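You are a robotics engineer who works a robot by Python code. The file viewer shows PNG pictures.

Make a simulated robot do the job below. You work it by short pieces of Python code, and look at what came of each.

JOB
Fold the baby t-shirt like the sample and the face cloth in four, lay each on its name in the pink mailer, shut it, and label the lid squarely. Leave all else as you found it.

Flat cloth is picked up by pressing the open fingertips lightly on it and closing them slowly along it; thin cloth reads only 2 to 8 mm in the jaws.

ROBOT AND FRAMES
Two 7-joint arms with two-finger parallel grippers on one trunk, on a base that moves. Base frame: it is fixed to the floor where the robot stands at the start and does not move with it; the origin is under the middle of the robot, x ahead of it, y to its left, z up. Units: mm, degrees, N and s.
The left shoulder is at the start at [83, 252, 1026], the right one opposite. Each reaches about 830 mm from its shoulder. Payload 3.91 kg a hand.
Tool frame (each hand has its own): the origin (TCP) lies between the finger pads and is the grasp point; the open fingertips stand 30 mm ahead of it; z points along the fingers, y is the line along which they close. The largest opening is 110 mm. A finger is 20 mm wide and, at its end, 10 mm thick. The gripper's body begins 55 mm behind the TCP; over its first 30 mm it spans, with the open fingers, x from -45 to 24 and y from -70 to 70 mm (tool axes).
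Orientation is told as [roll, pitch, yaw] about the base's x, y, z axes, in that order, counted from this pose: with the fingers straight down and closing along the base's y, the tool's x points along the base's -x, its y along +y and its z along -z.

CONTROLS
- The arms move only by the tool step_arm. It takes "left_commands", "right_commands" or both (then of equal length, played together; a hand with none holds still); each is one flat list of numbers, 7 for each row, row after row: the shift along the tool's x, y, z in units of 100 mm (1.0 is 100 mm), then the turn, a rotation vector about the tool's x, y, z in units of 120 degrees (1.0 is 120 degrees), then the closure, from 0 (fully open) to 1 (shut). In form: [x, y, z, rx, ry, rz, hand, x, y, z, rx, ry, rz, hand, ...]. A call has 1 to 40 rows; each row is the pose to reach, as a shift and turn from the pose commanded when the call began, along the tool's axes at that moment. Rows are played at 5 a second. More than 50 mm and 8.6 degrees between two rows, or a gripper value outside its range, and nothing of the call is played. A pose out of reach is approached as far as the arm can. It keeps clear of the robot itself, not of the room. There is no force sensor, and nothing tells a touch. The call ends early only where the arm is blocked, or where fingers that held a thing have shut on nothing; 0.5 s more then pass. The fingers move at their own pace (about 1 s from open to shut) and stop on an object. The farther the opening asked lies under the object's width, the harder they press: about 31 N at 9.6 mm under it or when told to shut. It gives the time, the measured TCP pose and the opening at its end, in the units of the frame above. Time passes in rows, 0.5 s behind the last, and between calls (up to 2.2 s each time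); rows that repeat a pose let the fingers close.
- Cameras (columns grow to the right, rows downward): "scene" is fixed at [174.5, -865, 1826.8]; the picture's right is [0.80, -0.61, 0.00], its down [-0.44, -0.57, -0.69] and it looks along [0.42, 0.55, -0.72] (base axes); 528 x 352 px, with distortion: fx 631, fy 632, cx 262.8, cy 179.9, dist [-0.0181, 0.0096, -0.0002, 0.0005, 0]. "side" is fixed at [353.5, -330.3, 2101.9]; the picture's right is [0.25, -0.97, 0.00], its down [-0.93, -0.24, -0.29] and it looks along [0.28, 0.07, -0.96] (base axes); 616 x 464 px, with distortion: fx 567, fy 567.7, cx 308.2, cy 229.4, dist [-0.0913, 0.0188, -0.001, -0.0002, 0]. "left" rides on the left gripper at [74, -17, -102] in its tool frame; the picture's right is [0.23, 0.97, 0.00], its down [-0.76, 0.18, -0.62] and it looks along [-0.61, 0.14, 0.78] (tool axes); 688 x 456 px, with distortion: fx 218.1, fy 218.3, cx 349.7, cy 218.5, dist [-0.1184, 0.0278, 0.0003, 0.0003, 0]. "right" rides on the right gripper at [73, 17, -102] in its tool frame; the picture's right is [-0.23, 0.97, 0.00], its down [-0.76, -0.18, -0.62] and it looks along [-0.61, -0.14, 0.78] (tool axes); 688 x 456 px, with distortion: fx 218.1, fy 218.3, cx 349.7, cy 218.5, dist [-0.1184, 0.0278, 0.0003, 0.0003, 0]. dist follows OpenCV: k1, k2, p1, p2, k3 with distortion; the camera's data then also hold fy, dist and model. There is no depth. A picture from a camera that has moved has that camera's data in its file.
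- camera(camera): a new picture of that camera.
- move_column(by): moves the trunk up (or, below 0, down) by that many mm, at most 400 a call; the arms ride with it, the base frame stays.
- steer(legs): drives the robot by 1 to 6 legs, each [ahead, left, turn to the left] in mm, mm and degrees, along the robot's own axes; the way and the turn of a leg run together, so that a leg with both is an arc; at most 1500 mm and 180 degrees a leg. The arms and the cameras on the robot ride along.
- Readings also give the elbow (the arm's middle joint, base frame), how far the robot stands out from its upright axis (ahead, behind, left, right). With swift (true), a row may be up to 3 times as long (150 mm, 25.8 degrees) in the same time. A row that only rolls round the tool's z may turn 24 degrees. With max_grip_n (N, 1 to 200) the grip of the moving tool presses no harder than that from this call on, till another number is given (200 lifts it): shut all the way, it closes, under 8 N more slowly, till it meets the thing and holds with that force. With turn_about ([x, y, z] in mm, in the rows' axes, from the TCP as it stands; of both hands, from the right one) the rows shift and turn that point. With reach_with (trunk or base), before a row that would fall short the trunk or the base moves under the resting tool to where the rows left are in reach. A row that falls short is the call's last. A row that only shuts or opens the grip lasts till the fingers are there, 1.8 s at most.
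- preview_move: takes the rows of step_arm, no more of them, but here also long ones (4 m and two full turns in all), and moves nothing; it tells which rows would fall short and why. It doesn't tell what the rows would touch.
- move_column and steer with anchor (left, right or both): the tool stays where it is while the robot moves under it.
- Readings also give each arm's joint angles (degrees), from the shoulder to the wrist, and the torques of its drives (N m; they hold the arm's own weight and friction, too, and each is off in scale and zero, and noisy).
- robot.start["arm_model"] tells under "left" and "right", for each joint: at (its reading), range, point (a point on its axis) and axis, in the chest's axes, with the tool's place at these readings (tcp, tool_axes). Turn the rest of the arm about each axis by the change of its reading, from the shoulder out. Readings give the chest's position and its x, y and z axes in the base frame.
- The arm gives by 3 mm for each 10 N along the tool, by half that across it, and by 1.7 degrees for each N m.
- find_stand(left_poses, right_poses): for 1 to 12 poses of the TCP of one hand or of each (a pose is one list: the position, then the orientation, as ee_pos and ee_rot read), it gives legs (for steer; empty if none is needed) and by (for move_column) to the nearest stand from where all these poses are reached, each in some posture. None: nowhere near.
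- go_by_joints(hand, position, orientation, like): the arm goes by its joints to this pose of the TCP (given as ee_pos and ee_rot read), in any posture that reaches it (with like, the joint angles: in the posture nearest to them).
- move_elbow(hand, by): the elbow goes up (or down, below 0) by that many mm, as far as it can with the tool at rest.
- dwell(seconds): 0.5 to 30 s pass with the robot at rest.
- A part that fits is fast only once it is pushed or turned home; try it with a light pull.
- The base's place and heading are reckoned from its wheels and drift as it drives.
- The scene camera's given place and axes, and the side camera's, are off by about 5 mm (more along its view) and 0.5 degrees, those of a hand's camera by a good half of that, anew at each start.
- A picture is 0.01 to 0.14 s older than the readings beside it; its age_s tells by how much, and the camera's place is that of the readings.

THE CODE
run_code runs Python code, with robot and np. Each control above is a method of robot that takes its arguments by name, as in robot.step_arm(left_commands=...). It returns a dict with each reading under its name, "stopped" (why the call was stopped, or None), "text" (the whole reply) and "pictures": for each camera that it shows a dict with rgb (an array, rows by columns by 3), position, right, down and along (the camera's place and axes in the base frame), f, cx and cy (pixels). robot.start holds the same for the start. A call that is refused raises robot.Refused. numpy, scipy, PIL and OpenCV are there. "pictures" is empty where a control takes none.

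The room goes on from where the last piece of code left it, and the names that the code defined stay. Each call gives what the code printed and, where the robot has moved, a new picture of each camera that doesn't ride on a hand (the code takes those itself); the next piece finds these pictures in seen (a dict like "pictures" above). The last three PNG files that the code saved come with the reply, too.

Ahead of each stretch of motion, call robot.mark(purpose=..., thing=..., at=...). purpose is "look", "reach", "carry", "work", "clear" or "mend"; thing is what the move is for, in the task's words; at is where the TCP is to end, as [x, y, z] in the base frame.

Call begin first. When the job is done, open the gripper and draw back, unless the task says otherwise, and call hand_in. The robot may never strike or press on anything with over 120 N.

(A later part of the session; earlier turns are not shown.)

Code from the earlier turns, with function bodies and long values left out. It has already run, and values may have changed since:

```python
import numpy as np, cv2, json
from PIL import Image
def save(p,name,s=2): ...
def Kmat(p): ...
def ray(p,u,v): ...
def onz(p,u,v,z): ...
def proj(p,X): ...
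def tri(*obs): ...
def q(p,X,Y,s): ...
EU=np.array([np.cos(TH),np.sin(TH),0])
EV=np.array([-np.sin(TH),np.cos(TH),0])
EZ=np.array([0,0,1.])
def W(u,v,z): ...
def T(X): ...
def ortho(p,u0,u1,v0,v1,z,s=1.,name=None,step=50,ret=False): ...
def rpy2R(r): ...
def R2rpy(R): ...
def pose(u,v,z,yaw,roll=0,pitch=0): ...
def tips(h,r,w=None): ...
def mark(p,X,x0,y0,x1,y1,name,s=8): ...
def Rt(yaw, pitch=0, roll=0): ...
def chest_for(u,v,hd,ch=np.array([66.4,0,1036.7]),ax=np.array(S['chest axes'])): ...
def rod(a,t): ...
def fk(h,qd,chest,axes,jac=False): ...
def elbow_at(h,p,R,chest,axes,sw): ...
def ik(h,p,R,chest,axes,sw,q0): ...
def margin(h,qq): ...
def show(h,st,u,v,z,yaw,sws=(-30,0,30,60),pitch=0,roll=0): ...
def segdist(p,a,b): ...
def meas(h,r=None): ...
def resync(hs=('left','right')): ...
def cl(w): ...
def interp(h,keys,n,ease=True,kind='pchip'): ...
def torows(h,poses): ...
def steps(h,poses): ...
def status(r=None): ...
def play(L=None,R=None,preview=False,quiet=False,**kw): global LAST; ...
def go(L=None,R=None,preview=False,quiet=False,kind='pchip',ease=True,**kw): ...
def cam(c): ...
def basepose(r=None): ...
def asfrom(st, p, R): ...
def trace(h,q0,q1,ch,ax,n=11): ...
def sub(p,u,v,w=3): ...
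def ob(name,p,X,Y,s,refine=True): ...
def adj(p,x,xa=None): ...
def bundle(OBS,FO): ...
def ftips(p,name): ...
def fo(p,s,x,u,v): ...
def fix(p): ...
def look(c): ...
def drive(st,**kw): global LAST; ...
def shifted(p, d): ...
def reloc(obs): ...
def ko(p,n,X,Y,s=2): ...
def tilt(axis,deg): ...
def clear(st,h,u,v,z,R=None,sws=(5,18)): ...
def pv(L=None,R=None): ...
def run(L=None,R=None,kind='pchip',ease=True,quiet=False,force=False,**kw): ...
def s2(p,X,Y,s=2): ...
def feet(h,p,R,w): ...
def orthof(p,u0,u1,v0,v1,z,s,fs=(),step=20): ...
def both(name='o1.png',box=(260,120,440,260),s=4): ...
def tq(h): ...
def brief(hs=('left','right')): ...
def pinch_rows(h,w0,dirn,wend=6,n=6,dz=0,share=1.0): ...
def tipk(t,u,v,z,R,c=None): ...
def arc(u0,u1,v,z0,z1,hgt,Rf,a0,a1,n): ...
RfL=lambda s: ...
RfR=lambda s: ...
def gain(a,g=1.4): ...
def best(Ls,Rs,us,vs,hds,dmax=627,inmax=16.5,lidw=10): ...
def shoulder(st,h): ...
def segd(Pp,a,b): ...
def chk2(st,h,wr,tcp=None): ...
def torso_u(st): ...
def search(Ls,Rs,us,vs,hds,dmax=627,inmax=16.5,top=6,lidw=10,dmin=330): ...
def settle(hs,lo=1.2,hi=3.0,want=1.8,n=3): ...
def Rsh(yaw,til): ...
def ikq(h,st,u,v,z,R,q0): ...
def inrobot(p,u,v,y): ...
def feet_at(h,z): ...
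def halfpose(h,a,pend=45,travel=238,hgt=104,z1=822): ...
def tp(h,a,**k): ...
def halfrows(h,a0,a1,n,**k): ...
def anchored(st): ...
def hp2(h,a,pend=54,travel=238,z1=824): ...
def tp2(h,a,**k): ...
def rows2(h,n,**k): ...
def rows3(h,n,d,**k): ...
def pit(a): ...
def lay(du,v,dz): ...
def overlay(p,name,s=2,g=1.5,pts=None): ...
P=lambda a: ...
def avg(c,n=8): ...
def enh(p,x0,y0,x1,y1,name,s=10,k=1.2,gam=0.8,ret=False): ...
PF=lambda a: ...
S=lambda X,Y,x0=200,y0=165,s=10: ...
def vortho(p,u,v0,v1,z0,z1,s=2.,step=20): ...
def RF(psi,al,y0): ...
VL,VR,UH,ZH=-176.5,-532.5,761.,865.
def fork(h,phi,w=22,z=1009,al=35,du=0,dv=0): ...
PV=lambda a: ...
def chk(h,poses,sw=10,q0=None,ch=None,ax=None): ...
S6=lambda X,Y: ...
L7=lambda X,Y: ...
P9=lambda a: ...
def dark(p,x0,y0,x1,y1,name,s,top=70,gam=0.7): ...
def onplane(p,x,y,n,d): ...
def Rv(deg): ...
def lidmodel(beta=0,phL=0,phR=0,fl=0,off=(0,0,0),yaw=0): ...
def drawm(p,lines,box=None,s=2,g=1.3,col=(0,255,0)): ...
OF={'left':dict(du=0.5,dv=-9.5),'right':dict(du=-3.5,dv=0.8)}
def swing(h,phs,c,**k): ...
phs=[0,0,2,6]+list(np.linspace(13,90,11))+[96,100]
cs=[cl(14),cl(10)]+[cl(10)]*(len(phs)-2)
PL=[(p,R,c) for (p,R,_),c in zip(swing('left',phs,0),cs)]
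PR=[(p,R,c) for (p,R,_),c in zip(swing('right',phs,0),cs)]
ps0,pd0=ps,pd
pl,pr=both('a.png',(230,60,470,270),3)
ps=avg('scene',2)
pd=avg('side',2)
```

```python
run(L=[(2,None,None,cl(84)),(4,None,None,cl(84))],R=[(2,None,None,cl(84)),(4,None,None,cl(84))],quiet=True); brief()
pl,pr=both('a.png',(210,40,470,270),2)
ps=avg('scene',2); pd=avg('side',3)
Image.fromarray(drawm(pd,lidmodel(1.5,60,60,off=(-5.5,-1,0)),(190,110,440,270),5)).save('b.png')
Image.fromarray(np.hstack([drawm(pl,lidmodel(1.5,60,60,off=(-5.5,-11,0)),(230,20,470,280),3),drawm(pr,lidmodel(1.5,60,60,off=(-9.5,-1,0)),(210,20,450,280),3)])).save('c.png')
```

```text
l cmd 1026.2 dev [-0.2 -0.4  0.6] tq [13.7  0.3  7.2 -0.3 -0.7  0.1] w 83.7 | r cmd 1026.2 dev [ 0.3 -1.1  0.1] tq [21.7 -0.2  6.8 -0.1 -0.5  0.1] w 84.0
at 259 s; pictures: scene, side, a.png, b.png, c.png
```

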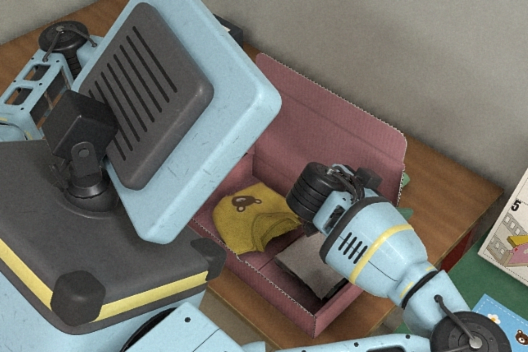

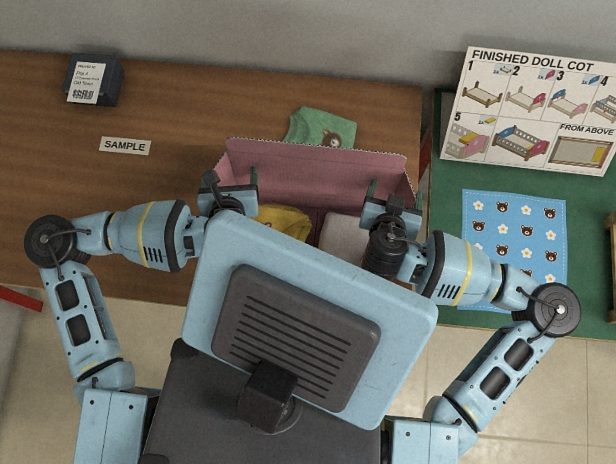

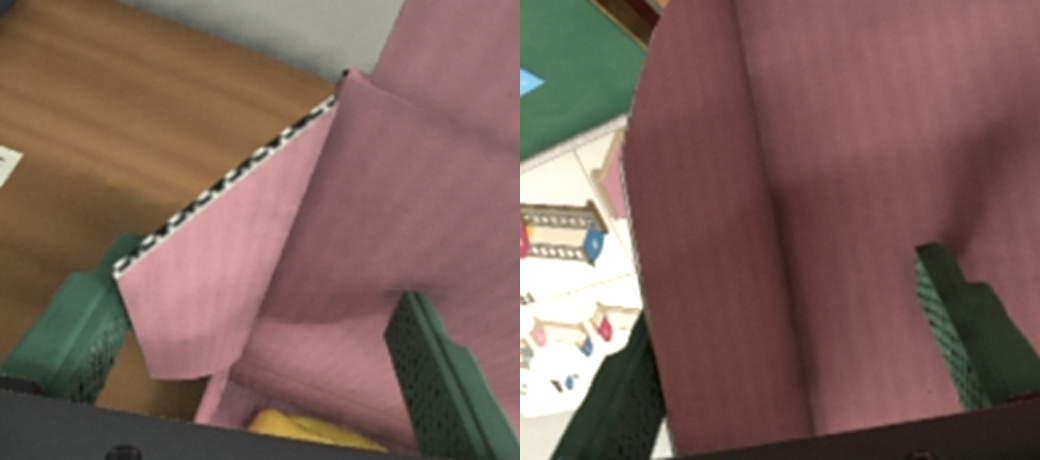

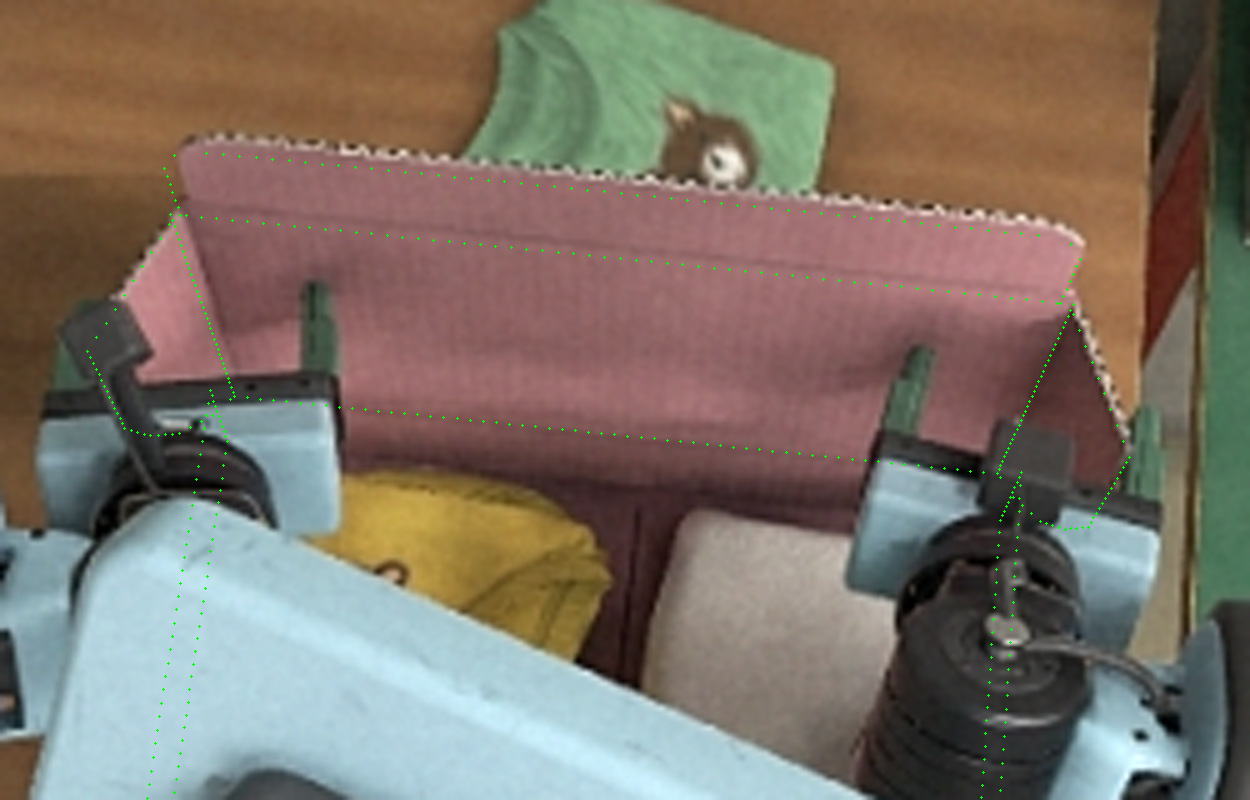

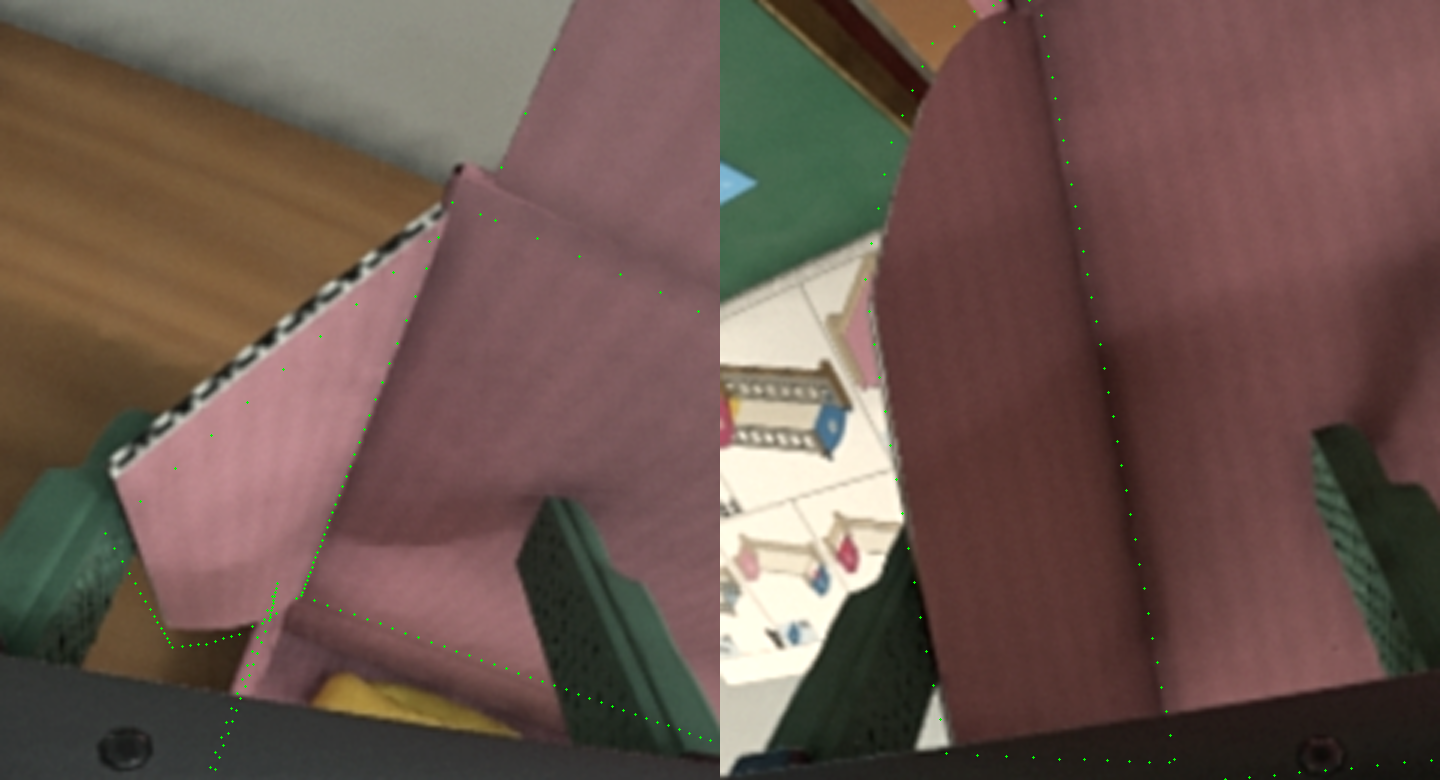

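```python
run(L=[(1,None,None,cl(103)),(3,None,None,cl(103))],R=[(1,None,None,cl(103)),(3,None,None,cl(103))],quiet=True); brief()
pl,pr=look('left'),look('right')
ps=avg('scene',2); pd=avg('side',3)
Image.fromarray(drawm(pd,lidmodel(0.3,45,45,off=(-5.5,-1,0)),(190,110,440,270),5)).save('b.png')
Image.fromarray(np.hstack([drawm(pl,lidmodel(0.3,45,45,off=(-4,-11,0)),(200,20,440,280),3),drawm(pr,lidmodel(0.3,45,45,off=(-8,-1,0)),(190,20,430,280),3)])).save('c.png')
```

```text
l cmd 1026.2 dev [ 0.1 -0.6  0.7] tq [13.7  0.8  7.1 -0.3 -0.7  0.2] w 102.6 | r cmd 1026.2 dev [ 0.3 -1.1  0.1] tq [21.9  0.4  6.8  0.2 -0.5  0.1] w 103.1
at 260 s; pictures: scene, side, b.png, c.png
```

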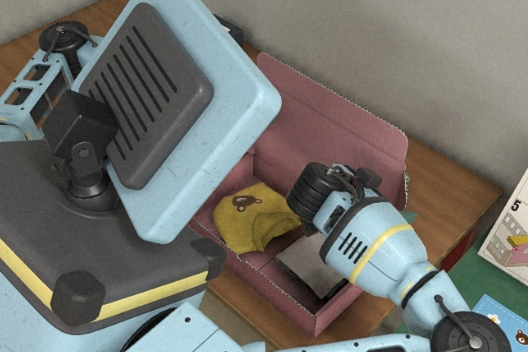

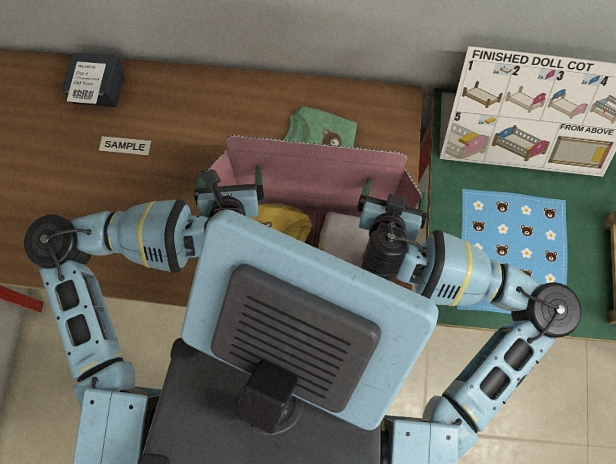

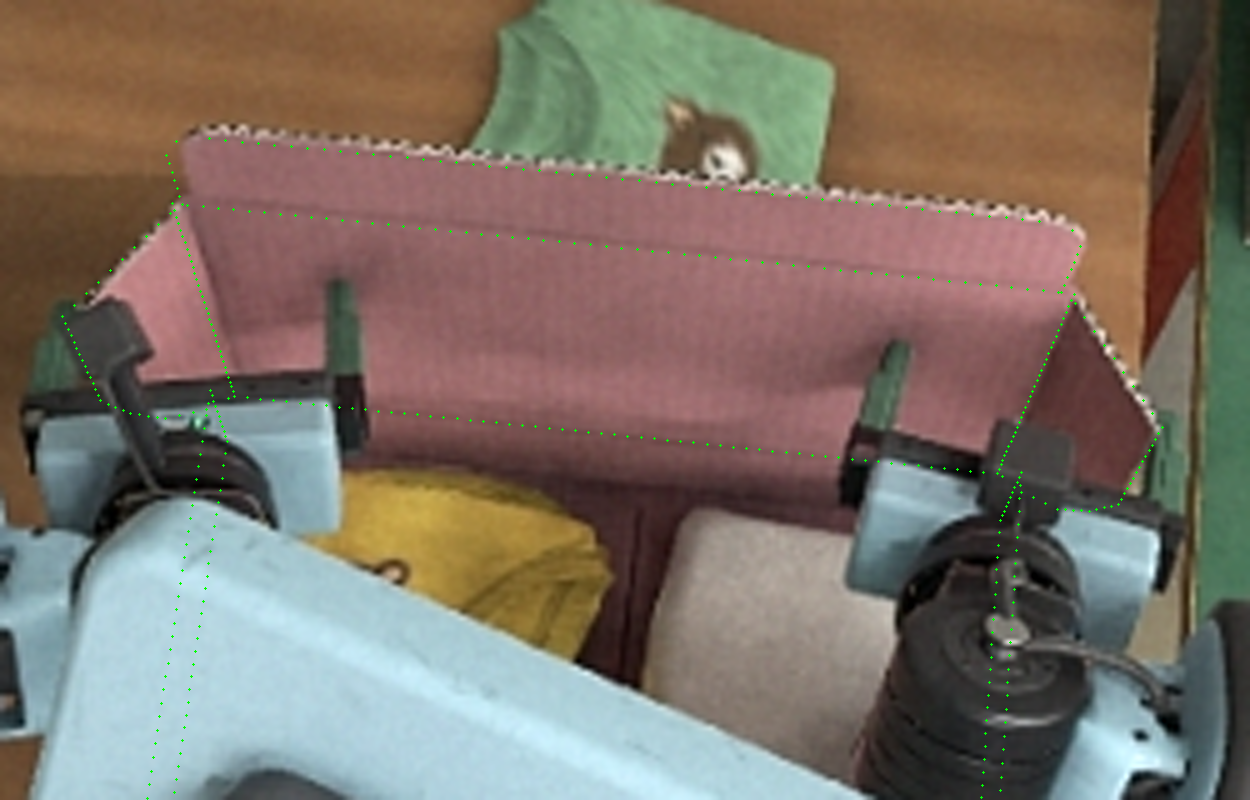

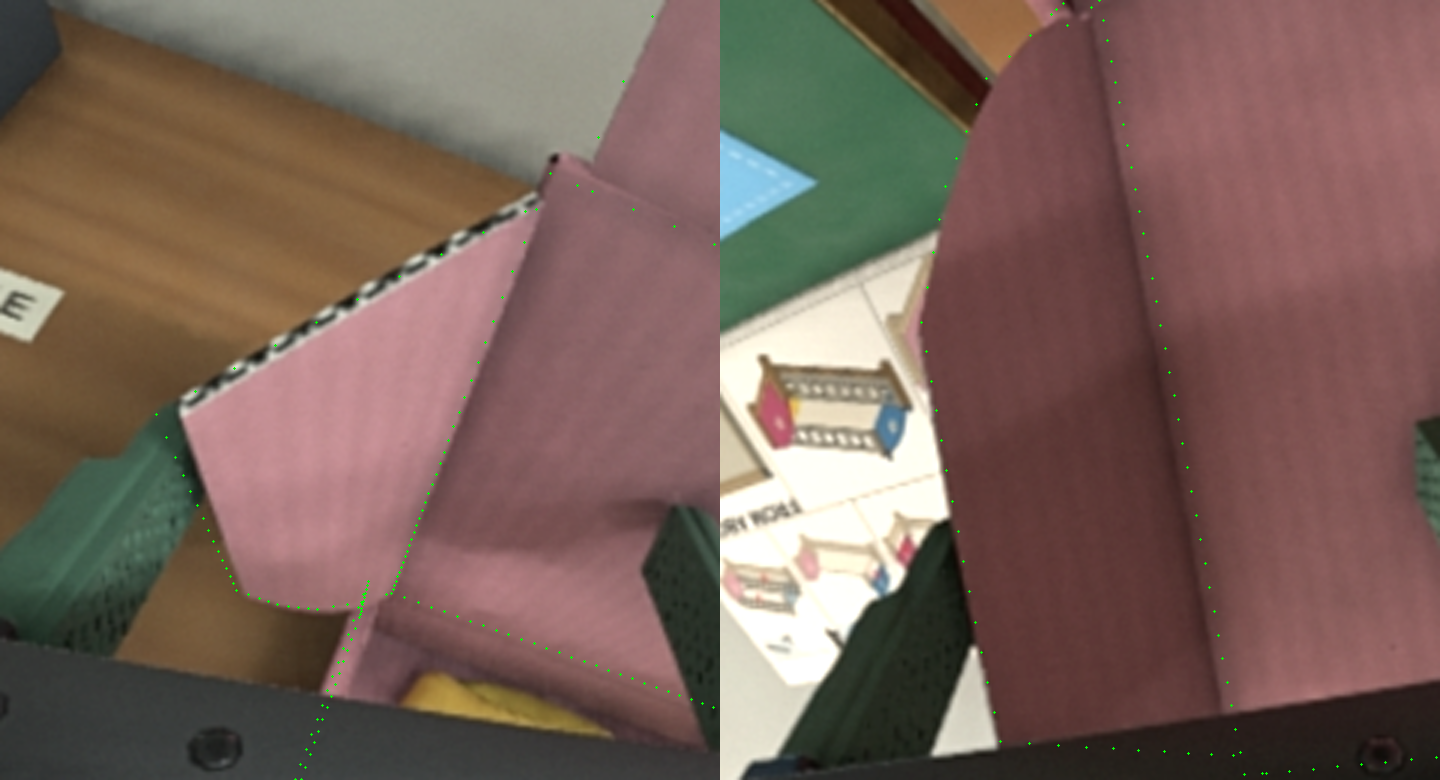

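```python
OF={'left':dict(du=-4.0,dv=-10.5),'right':dict(du=-8.0,dv=-0.5)}
def side(h,out,n,r=140,beta=0,al=20):
    """tip centre 'out' outside the wing crease, n in front of the lid, r from the hinge; fingers point inward"""
    s=1 if h=='left' else -1; o=OF[h]
    Rb=tilt(EV,-beta); H=W(762+o['du'],(VL if s>0 else VR)+o['dv'],865)
    R=Rb@RF(-90*s,al,180 if s>0 else 0); tip=H+Rb@(EZ*r-EU*n)+EV*s*out
    return tip-30*R[:,2],R
for h in('left','right'):
    chk(h,[fork(h,100,w=70,z=1035,**OF[h]),fork(h,55,w=80,z=1025,al=28,**OF[h]),side(h,75,5),side(h,-45,6),side(h,-45,6,beta=30),side(h,-45,6,beta=55),side(h,30,20,beta=55)],0)
tqs={h:np.mean([robot.camera(camera='side')[h+'_joint torques'] for _ in range(6)],0).round(2) for h in('left','right')}; print(tqs)
```

```text
l [ 663.9 -203.4 1052.2] (array([ 126.,   33.,  -84.,  132., -134.,  108.,   98.]), np.float64(0.1), array([ 530.,   77., 1135.]), 318)
l [ 669.8 -125.9 1039.1] (array([ 128.,   73.,  -93.,  135., -124.,   40.,   46.]), np.float64(0.1), array([ 363.,  229., 1116.]), 301)
l [ 753.   -83.8 1015.3] (array([117.,  54., -89.,  75., -22.,  70., -84.]), np.float64(0.1), array([ 454.,  174., 1089.]), 545)
l [ 752.  -203.8 1015.3] (array([118.,  46., -90.,  83., -25.,  54., -77.]), np.float64(0.1), array([ 490.,  138., 1089.]), 518)
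l [ 677.7 -203.8  992.1] (array([111.,  60., -88., 110., -34.,  32., -99.]), np.float64(0.1), array([ 428.,  193., 1071.]), 415)
l [ 631.5 -203.8  946.3] (array([  95.,   66.,  -83.,  122.,  -30.,   17., -136.]), np.float64(0.1), array([ 386.,  212., 1034.]), 364)
l [ 623.4 -128.8  934.8] (array([  75.,   75.,  -63.,  119.,  -25.,   30., -145.]), np.float64(0.1), array([ 328.,  234., 1028.]), 379)
r [ 659.9 -516.6 1052.2] (array([ 127.,   45.,  -84.,  137.,   47., -102.,   94.]), np.float64(0.1), array([ 492., -797., 1136.]), 292)
r [ 665.8 -594.1 1039.1] (array([ 138.,   82., -103.,  133.,   69.,  -33.,   30.]), np.float64(0.1), array([ 311., -910., 1116.]), 312)
r [ 749.  -636.2 1015.3] (array([117.,  57., -89.,  69., 159., -78., -87.]), np.float64(0.1), array([ 442., -848., 1089.]), 562)
r [ 748.  -516.2 1015.3] (array([117.,  51., -89.,  82., 156., -61., -80.]), np.float64(0.0), array([ 468., -825., 1089.]), 523)
r [ 673.7 -516.2  992.1] (array([ 109.,   67.,  -85.,  109.,  151.,  -39., -106.]), np.float64(0.1), array([ 394., -878., 1071.]), 422)
r [ 627.5 -516.2  946.3] (array([  84.,   73.,  -71.,  120.,  154.,  -27., -142.]), np.float64(0.1), array([ 344., -894., 1034.]), 373)
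r [ 619.4 -591.2  934.8] (array([  55.,   78.,  -41.,  114.,  157.,  -41., -147.]), np.float64(0.1), array([ 295., -906., 1029.]), 399)
Traceback (most recent call last):
  File "code119", line 10, in <module>
    tqs={h:np.mean([robot.camera(camera='side')[h+'_joint torques'] for _ in range(6)],0).round(2) for h in('left','right')}; print(tqs)
                    ~~~~~~~~~~~~~~~~~~~~~~~~~~~^^^^^^^^^^^^^^^^^^^^
KeyError: 'left_joint torques'
at 260 s; pictures: none, as the robot has not moved
```

```python
import functools
def side(h,out,n,r=135,beta=0,al=30):
    s=1 if h=='left' else -1; o=OF[h]
    Rb=tilt(EV,-beta); H=W(762+o['du'],(VL if s>0 else VR)+o['dv'],865)
    R=Rb@RF(-90*s,al,180 if s>0 else 0); tip=H+Rb@(EZ*r-EU*n)+EV*s*out
    return tip-30*R[:,2],R
robot.mark(purpose='reach',thing='sides of the mailer lid with its wings',at=[float(x) for x in side('right',76,-4)[0]])
KK={h:[(3,*fork(h,97,w=60,z=1032,**OF[h]),cl(103)),(7,*fork(h,70,w=80,z=1028,al=34,**OF[h]),cl(85)),(12,*fork(h,32,w=82,z=1015,al=32,**OF[h]),cl(60)),(17,*side(h,76,-4),cl(50))] for h in('left','right')}
run(L=KK['left'],R=KK['right'])
pl,pr=look('left'),look('right')
ps=avg('scene',2); pd=avg('side',3)
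Image.fromarray(drawm(pd,lidmodel(0,35,35,off=(-5.5,-1,0)),(170,110,460,270),4)).save('b.png')
Image.fromarray(np.hstack([drawm(pl,lidmodel(0,35,35,off=(-4,-11,0)),(230,20,470,280),3),drawm(pr,lidmodel(0,35,35,off=(-8,-1,0)),(230,0,470,260),3)])).save('c.png')
```

```text
left T [ 762.2  -85.9 1015.1] dev [ 0.2 -0.9  0.1] rotdev [-0.2  0.  -0.2] w 49.7 elb [ 468.  160. 1072.] q [111.3, 51.0, -73.5, 73.4, -41.4, 76.3, -72.4] tq [15.29, 2.03, 7.54, 1.56, 0.8, -0.2, 0.05]
right T [ 757.6 -635.  1015.1] dev [-0.4  0.   0.1] rotdev [-0.1  0.   0.1] w 50.0 elb [ 454. -837. 1077.] q [112.2, 54.3, -74.4, 68.1, 140.7, -82.8, -77.5] tq [24.48, 2.18, 6.55, 1.26, 0.55, 0.36, 0.08]
t 264.6 base [214.5, -303.1, 8.6] out [650.0, 300.0, 570.0, 580.0] chest [267.5, -295.1, 1108.0] stopped None
at 265 s; pictures: scene, side, b.png, c.png
```

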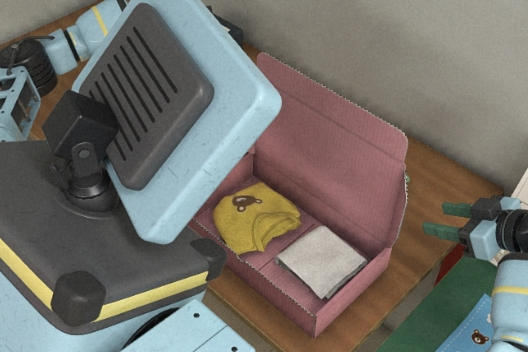

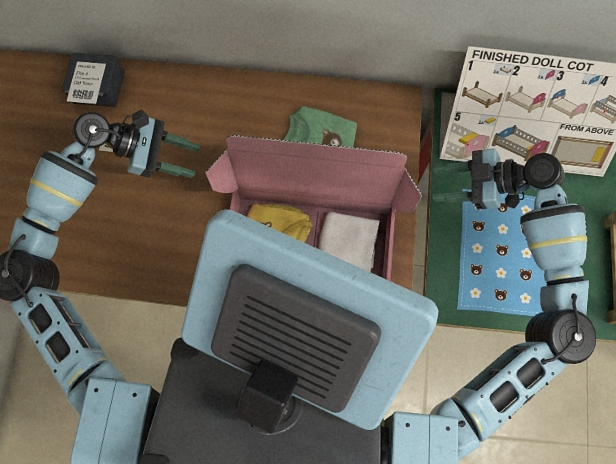

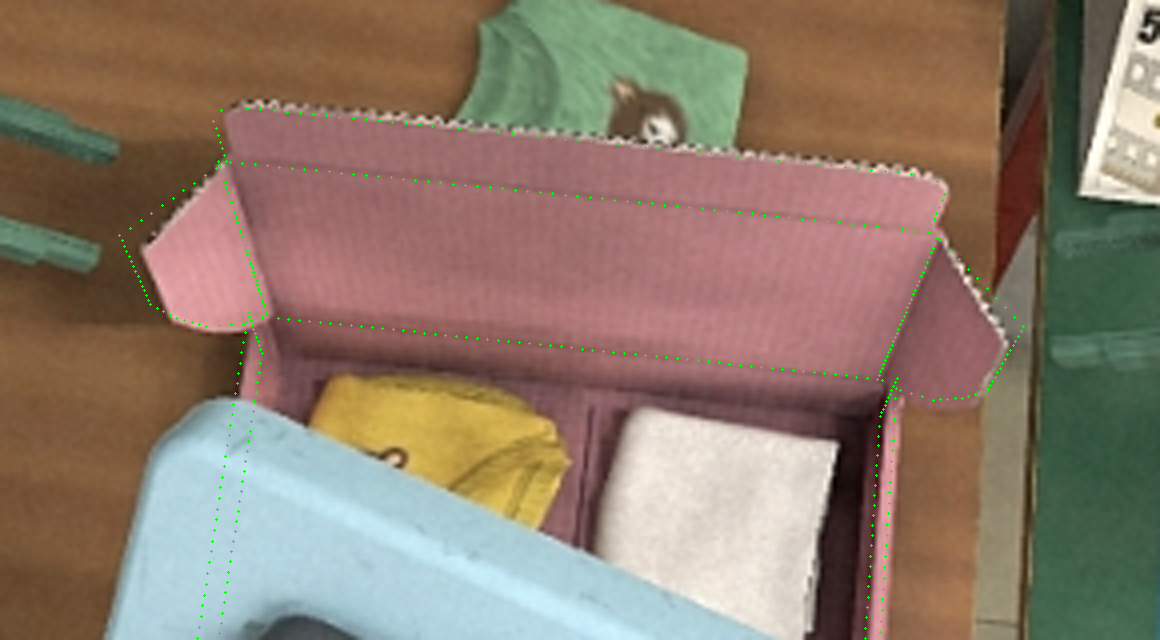

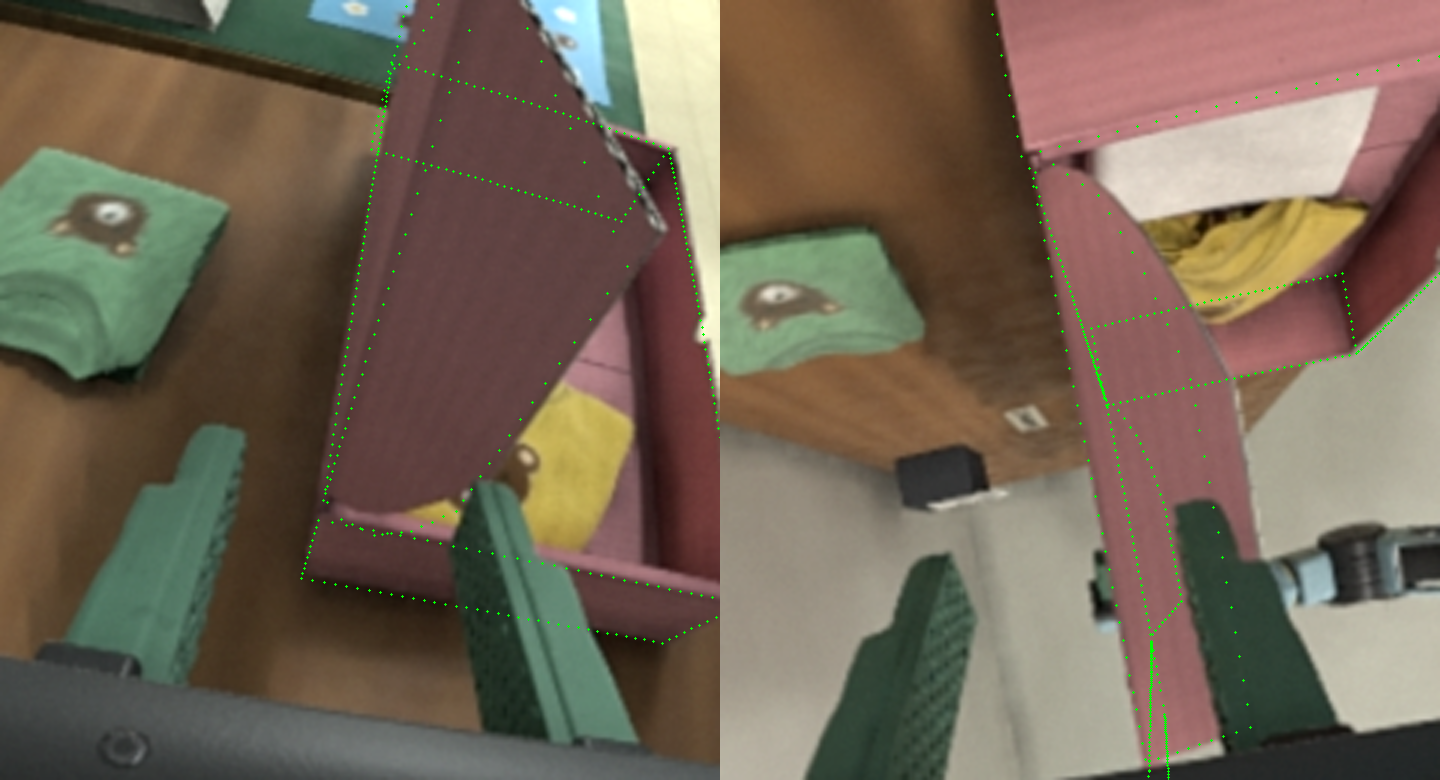

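```python
def top(n,hh,f=0,v=-470,beta=0):
    """right hand over the flap: tip centre at n in front of / hh above the flap crease, hand turned by f about it"""
    o=OF['right']; Rb=tilt(EV,-beta); H=W(762+o['du'],v,865)
    R=Rb@tilt(EV,-f)@Rt(90); tip=H+Rb@(EZ*(214+hh)-EU*n)
    return tip-30*R[:,2],R
def topfork(f,d=28,dz=0,**k): a=np.radians(f); return top(d*np.sin(a),d*np.cos(a)+dz,f,**k)
path=[side('right',76,-4,r=200,al=40),top(0,85,v=-500),topfork(0),topfork(30),topfork(60),topfork(90),topfork(120),topfork(120,85),topfork(60,90),top(20,45),top(10,-50)]
for sw in (30,0,-30): chk('right',path,sw); print()
print(pv(R=path))
```

```text
r [ 758.  -632.  1084.3] (array([ 157.,   45., -138.,   67.,  172.,  -78.,  -89.]), np.float64(0.1), array([ 451., -804., 1230.]), 566)
r [ 754. -500. 1194.] (array([ 160.,   15., -116.,   54.,  129., -102.,  -56.]), np.float64(0.1), array([ 496., -647., 1300.]), 597)
r [ 754. -470. 1137.] (array([ 157.,   16., -116.,   63.,  127.,  -95.,  -49.]), np.float64(0.1), array([ 507., -650., 1283.]), 577)
r [ 725.  -470.  1129.2] (array([ 166.,   30., -116.,  101.,  101.,  -70.,  -24.]), np.float64(0.1), array([ 457., -726., 1306.]), 454)
r [ 703.8 -470.  1108. ] (array([ 164.,   35., -117.,  127.,   56.,  -71.,   11.]), np.float64(0.1), array([ 453., -755., 1287.]), 340)
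r [ 696. -470. 1079.] (array([ 149.,   32., -125.,  137.,    8.,  -95.,   30.]), np.float64(0.1), array([ 502., -740., 1229.]), 293)
r [ 703.8 -470.  1050. ] (array([ 131.,   27., -132.,  124.,  -35., -112.,   29.]), np.float64(0.1), array([ 540., -718., 1140.]), 353)
r [ 654.4 -470.  1021.5] (array([ 127.,   25., -135.,  130.,  -41., -122.,   26.]), np.float64(0.1), array([ 547., -707., 1117.]), 326)
r [ 650.1 -470.  1139. ] (array([ 169.,   38., -112.,  134.,   64.,  -76.,   11.]), np.float64(0.1), array([ 428., -765., 1304.]), 305)
r [ 734. -470. 1154.] (array([ 160.,   18., -115.,   67.,  128.,  -96.,  -47.]), np.float64(0.1), array([ 495., -660., 1296.]), 566)
r [ 744. -470. 1059.] (array([ 153.,   20., -118.,   76.,  123.,  -85.,  -44.]), np.float64(0.1), array([ 514., -676., 1261.]), 541)

r [ 758.  -632.  1084.3] (array([135.,  52., -96.,  67., 144., -84., -73.]), np.float64(0.1), array([ 458., -829., 1155.]), 566)
r [ 754. -500. 1194.] (array([ 147.,   18.,  -85.,   54.,  105., -115.,  -49.]), np.float64(0.1), array([ 526., -658., 1248.]), 597)
r [ 754. -470. 1137.] (array([ 141.,   19.,  -85.,   63.,  103., -109.,  -42.]), np.float64(0.1), array([ 539., -663., 1218.]), 577)
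r [ 725.  -470.  1129.2] (array([140.,  33., -82., 101.,  82., -94., -23.]), np.float64(0.1), array([ 512., -741., 1204.]), 454)
r [ 703.8 -470.  1108. ] (array([132.,  40., -82., 127.,  47., -93.,  -6.]), np.float64(0.1), array([ 506., -774., 1158.]), 340)
r [ 696. -470. 1079.] (array([118.,  41., -92., 137.,  -3., -96.,   1.]), np.float64(0.1), array([ 508., -779., 1087.]), 293)
r [ 703.8 -470.  1050. ] (array([ 104.,   39., -101.,  124.,  -52.,  -93.,    9.]), np.float64(0.1), array([ 502., -770., 1017.]), 353)
r [ 654.4 -470.  1021.5] (array([ 101.,   39., -106.,  130.,  -59., -101.,    6.]), np.float64(0.1), array([ 496., -770.,  999.]), 326)
r [ 650.1 -470.  1139. ] (array([ 135.,   39.,  -76.,  134.,   54., -101.,   -3.]), np.float64(0.1), array([ 500., -774., 1178.]), 305)
r [ 734. -470. 1154.] (array([ 143.,   20.,  -84.,   67.,  106., -111.,  -39.]), np.float64(0.1), array([ 532., -673., 1227.]), 566)
r [ 744. -470. 1059.] (array([ 134.,   24.,  -86.,   76.,  101., -102.,  -36.]), np.float64(0.1), array([ 543., -693., 1178.]), 541)

r [ 758.  -632.  1084.3] (array([111.,  48., -52.,  67., 120., -97., -62.]), np.float64(0.0), array([ 478., -814., 1080.]), 566)
r [ 754. -500. 1194.] (array([ 134.,   13.,  -55.,   54.,   78., -129.,  -49.]), np.float64(0.1), array([ 552., -638., 1195.]), 597)
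r [ 754. -470. 1137.] (array([ 126.,   13.,  -55.,   63.,   78., -126.,  -42.]), np.float64(0.1), array([ 562., -638., 1153.]), 577)
r [ 725.  -470.  1129.2] (array([ 117.,   24.,  -50.,  101.,   62., -117.,  -30.]), np.float64(0.1), array([ 551., -698., 1101.]), 454)
r [ 703.8 -470.  1108. ] (array([ 103.,   29.,  -50.,  127.,   30., -110.,  -28.]), np.float64(0.1), array([ 532., -725., 1028.]), 340)
r [ 696. -470. 1079.] (array([ 85.,  34., -58., 137., -14., -92., -27.]), np.float64(0.1), array([ 485., -747.,  944.]), 293)
r [ 703.8 -470.  1050. ] (array([ 72.,  36., -65., 124., -62., -70.,  -6.]), np.float64(0.1), array([ 439., -756.,  895.]), 353)
r [ 654.4 -470.  1021.5] (array([ 67.,  38., -70., 130., -69., -75.,  -6.]), np.float64(0.1), array([ 415., -766.,  882.]), 326)
r [ 650.1 -470.  1139. ] (array([ 107.,   26.,  -47.,  134.,   37., -121.,  -24.]), np.float64(0.1), array([ 542., -713., 1052.]), 305)
r [ 734. -470. 1154.] (array([ 127.,   15.,  -54.,   67.,   81., -128.,  -38.]), np.float64(0.1), array([ 560., -645., 1159.]), 566)
r [ 744. -470. 1059.] (array([ 116.,   18.,  -55.,   76.,   77., -121.,  -37.]), np.float64(0.1), array([ 561., -665., 1094.]), 541)

right hand would fall short: row 9 (row 9: joint 4 at its end (1 is at the shoulder); short by 67.0 mm and 36.0 degrees; another posture of the arm reaches the last pose; with reach_with the robot looks for a place from which the rows are in reach)
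at 265 s; pictures: scene, side
```

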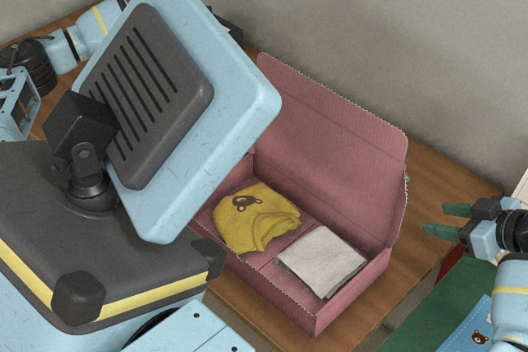

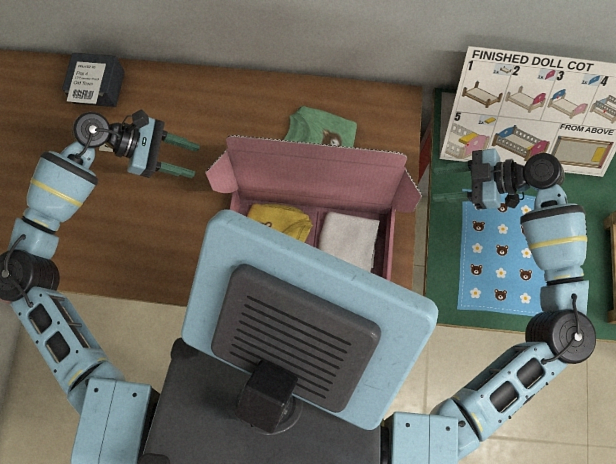

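```python
VF=-425
print(pv(R=[side('right',70,-2,r=215,al=50),top(0,85,v=-500)]+[topfork(f,v=VF) for f in(0,20,40,60,80,100,120,100,80,68)]+[topfork(62,75,v=VF),topfork(35,90,v=VF),top(20,45,v=VF),top(10,-50,v=VF)]))
robot.mark(purpose='reach',thing='front flap of the mailer lid',at=[float(x) for x in topfork(0,v=VF)[0]])
K=[(5,*side('right',66,-2,r=225,al=50),cl(44)),(9,*side('right',-10,0,r=292,al=76),cl(36)),(13,*top(0,76,v=VF-12),cl(30)),(17,*topfork(0,v=VF),cl(26))]
run(R=K)
pr=look('right'); ps=look('scene')
Image.fromarray(drawm(pr,lidmodel(0,48,48,off=(-8,-0.5,0)),(230,40,470,280),4)).save('a.png')
```

```text
every row is in reach
left T [ 762.1  -85.7 1015.1] dev [ 0.1 -0.7  0.1] rotdev [-0.1  0.  -0.1] w 49.7 elb [ 467.  161. 1072.] q [111.3, 51.1, -73.5, 73.5, -41.5, 76.1, -72.3] tq [15.52, 1.85, 7.45, 1.23, 0.85, -0.09, -0.01]
right T [ 753.9 -426.2 1136.8] dev [-0.1 -1.2 -0.2] rotdev [ 0.1 -0.2 -0.2] w 27.0 elb [ 538. -629. 1237.] q [144.7, 12.8, -92.0, 59.3, 109.3, -105.0, -41.2] tq [28.27, 0.74, 5.58, -1.6, -0.01, 0.01, 0.04]
t 268.5 base [214.6, -303.1, 8.6] out [650.0, 300.0, 570.0, 370.0] chest [267.4, -295.0, 1108.3] stopped None
at 268 s; pictures: scene, side, a.png
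```

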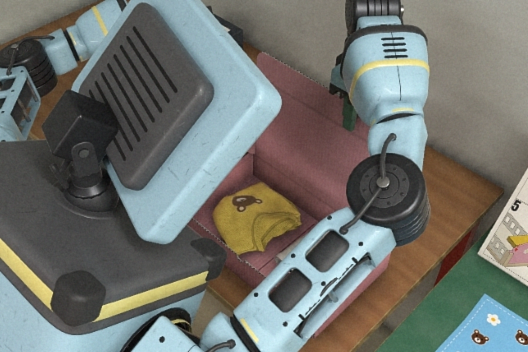

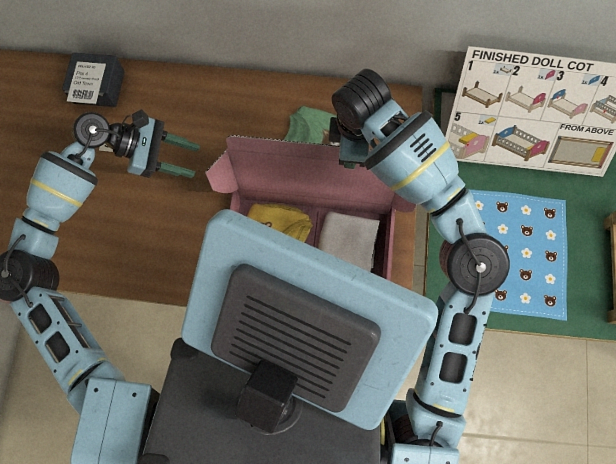

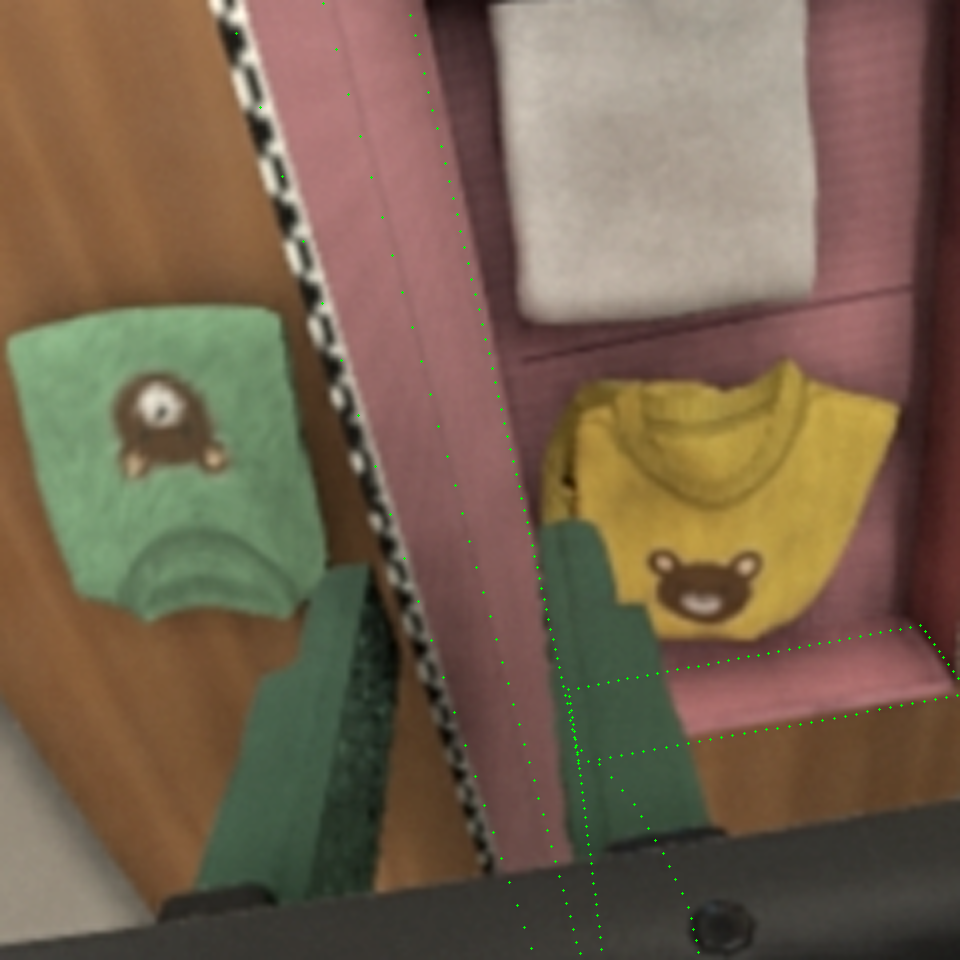

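```python
robot.mark(purpose='work',thing='fold the front flap of the mailer lid in',at=[float(x) for x in topfork(120,v=VF)[0]])
fs=[0,0,2,7]+list(np.linspace(14,110,13))+[116,120]
cs=[cl(14),cl(9)]+[cl(9)]*(len(fs)-2)
PR=[(*topfork(f,d=27,dz=-1.5*min(1,f/15),v=VF),c) for f,c in zip(fs,cs)]
play(R=PR,preview=True)
play(R=PR)
pr=look('right'); pl=look('left'); ps=avg('scene',2); pd=avg('side',2)
Image.fromarray(drawm(pl,lidmodel(0,48,48,115,off=(-4,-11,0)),(230,0,520,280),3)).save('a.png')
Image.fromarray(drawm(ps,lidmodel(0,48,48,115,off=(-5.5,-1,0)),(180,40,430,345),3)).save('b.png')
Image.fromarray(drawm(pd,lidmodel(0,48,48,115,off=(-5.5,-1,0)),(170,110,460,290),4)).save('c.png')
```

```text
steps [(np.float64(8.0), np.float64(8.0))] every row is in reach
STOPPED: clock: 271.1
left_ee_pos: [766.2, 30.4, 1015.1]
left_ee_rot: [0.1, 60.1, 98.7]
left_width: 49.7
left_joint angles: [111.2, 51.1, -73.5, 73.5, -41.5, 76.1, -72.3]
left_joint torques: [15.83, 1.5, 7.45, 1.31, 0.85, -0.09, 0.01]
left_elbow: [436.9, 230.0, 1072.1]
right_ee_pos: [769.8, -312.6, 1122.2]
right_ee_rot: [-41.1, -0.3, 99.0]
right_width: 13.5
right_joint angles: [152.1, 29.3, -98.2, 109.3, 78.5, -80.4, -8.7]
right_joint torques: [19.85, 0.05, 6.11, -2.49, -0.53, 0.45, 0.08]
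right_elbow: [600.0, -638.0, 1257.8]
right joints allow a turn about the tool's z of: [190.0, -160.0]
trunk travel left (down, up): [-363.0, 151.0]
robot x, y, heading: [214.6, -303.1, 8.6]
stands out: [650.0, 300.0, 570.0, 450.0]
chest position: [267.2, -295.2, 1108.6]
chest axes: [[0.8574, 0.131, -0.4977], [-0.151, 0.9885, 0.0001], [0.492, 0.0751, 0.8674]]
stopped in row 9 (right hand): the held thing left the tool; the commanded pose is now the measured one
left T [ 762.   -85.8 1015.1] dev [ 0.  -0.8  0.1] rotdev [-0.1  0.  -0.1] w 49.7 elb [ 467.  161. 1072.] q [111.2, 51.1, -73.5, 73.5, -41.5, 76.1, -72.3] tq [15.83, 1.5, 7.45, 1.31, 0.85, -0.09, 0.01]
right T [ 713.7 -425.4 1122.2] dev [ 9.1 -0.4 73.2] rotdev [-11.9  78.    0.5] w 13.5 elb [ 497. -721. 1258.] q [152.1, 29.3, -98.2, 109.3, 78.5, -80.4, -8.7] tq [19.85, 0.05, 6.11, -2.49, -0.53, 0.45, 0.08]
t 271.1 base [214.6, -303.1, 8.6] out [650.0, 300.0, 570.0, 450.0] chest [267.2, -295.2, 1108.6] stopped stopped in row 9 (right hand): the held thing left the tool; the commanded pose is now the measured one
at 271 s; pictures: scene, side, a.png, b.png, c.png
```

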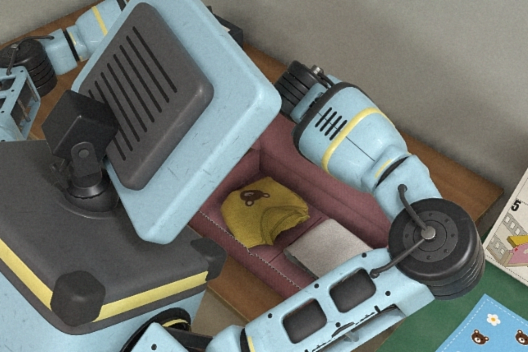

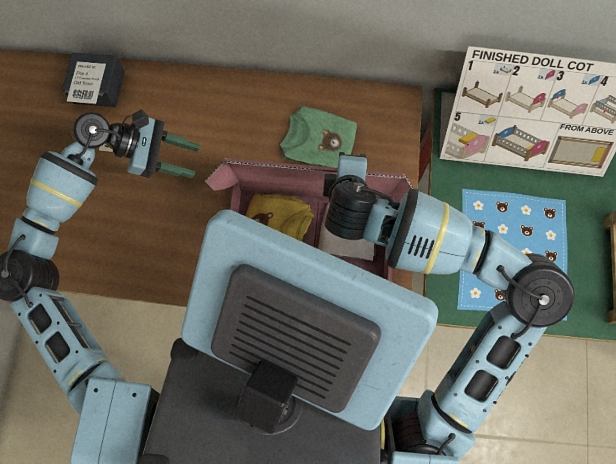

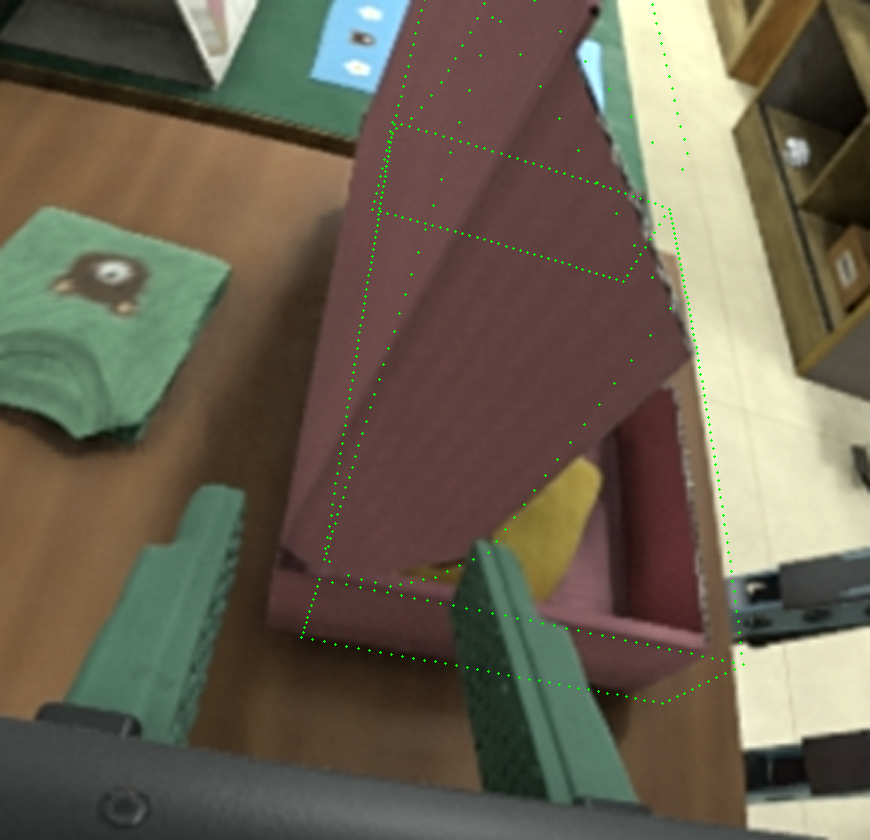

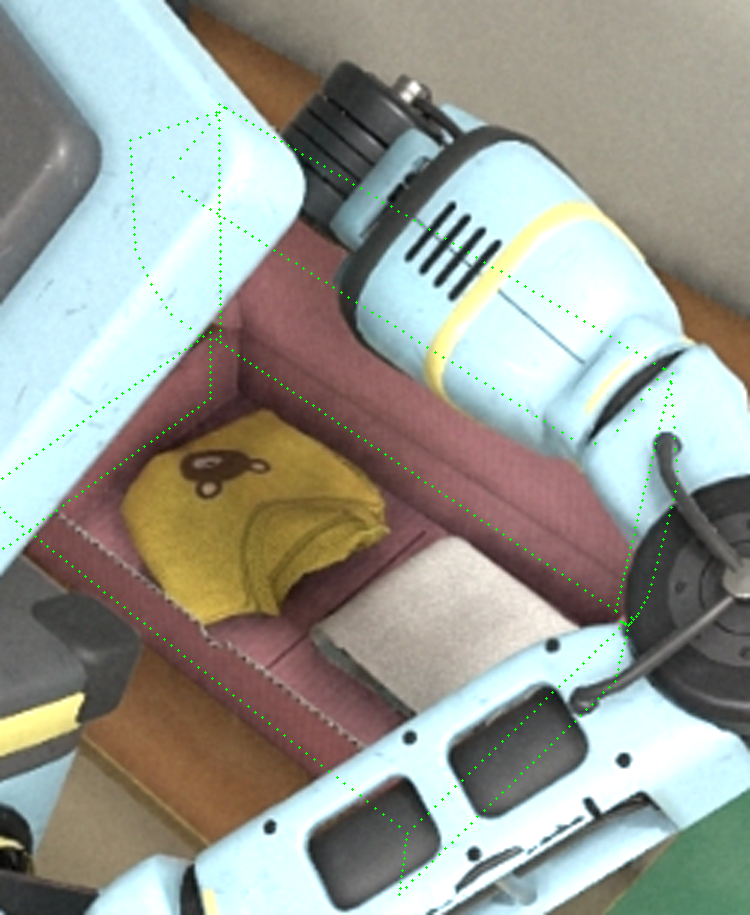

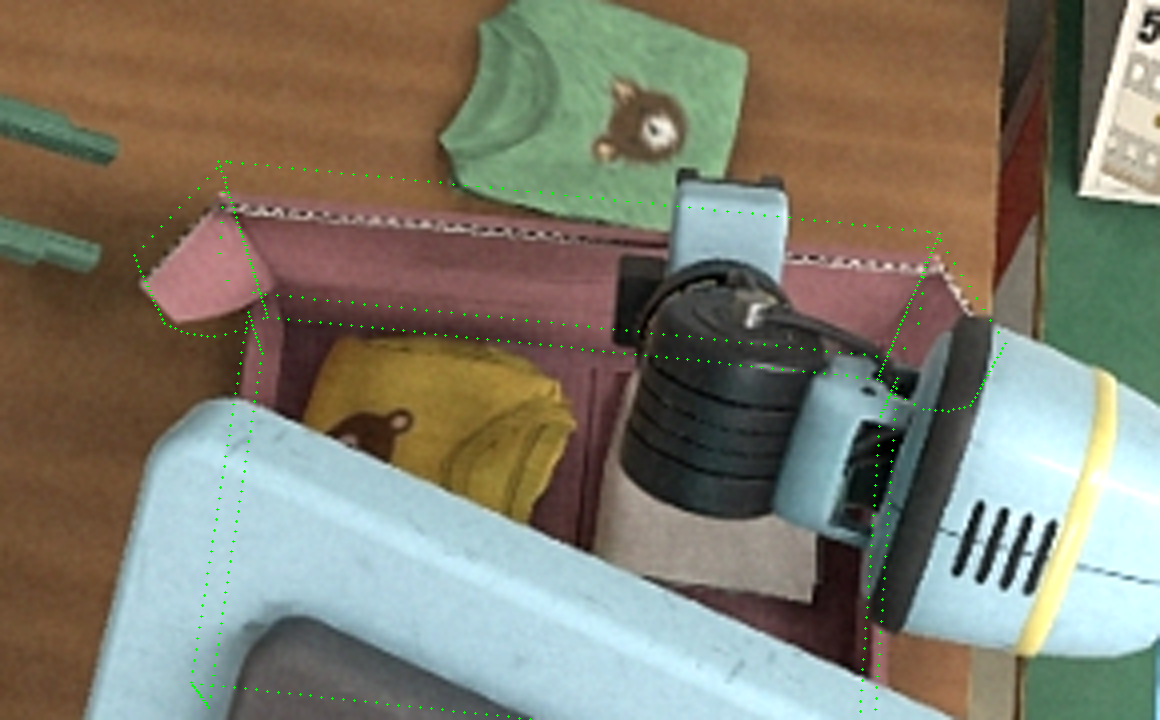

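```python
resync(('right',))
pr=avg('right',2)
Image.fromarray(cv2.resize(gain(pr['rgb'],1.3),None,fx=2,fy=2,interpolation=cv2.INTER_CUBIC)).save('a.png')
Image.fromarray(cv2.resize(gain(pl['rgb'],1.3),None,fx=2,fy=2,interpolation=cv2.INTER_CUBIC)).save('b.png')
enh(pr,290,120,400,260,'c.png',7,k=0.5)
p,R=meas('right'); print('tips',T(p+30*R[:,2]))
```

```text
tips [ 733.4 -425.2 1099.6]
at 271 s; pictures: a.png, b.png, c.png
```

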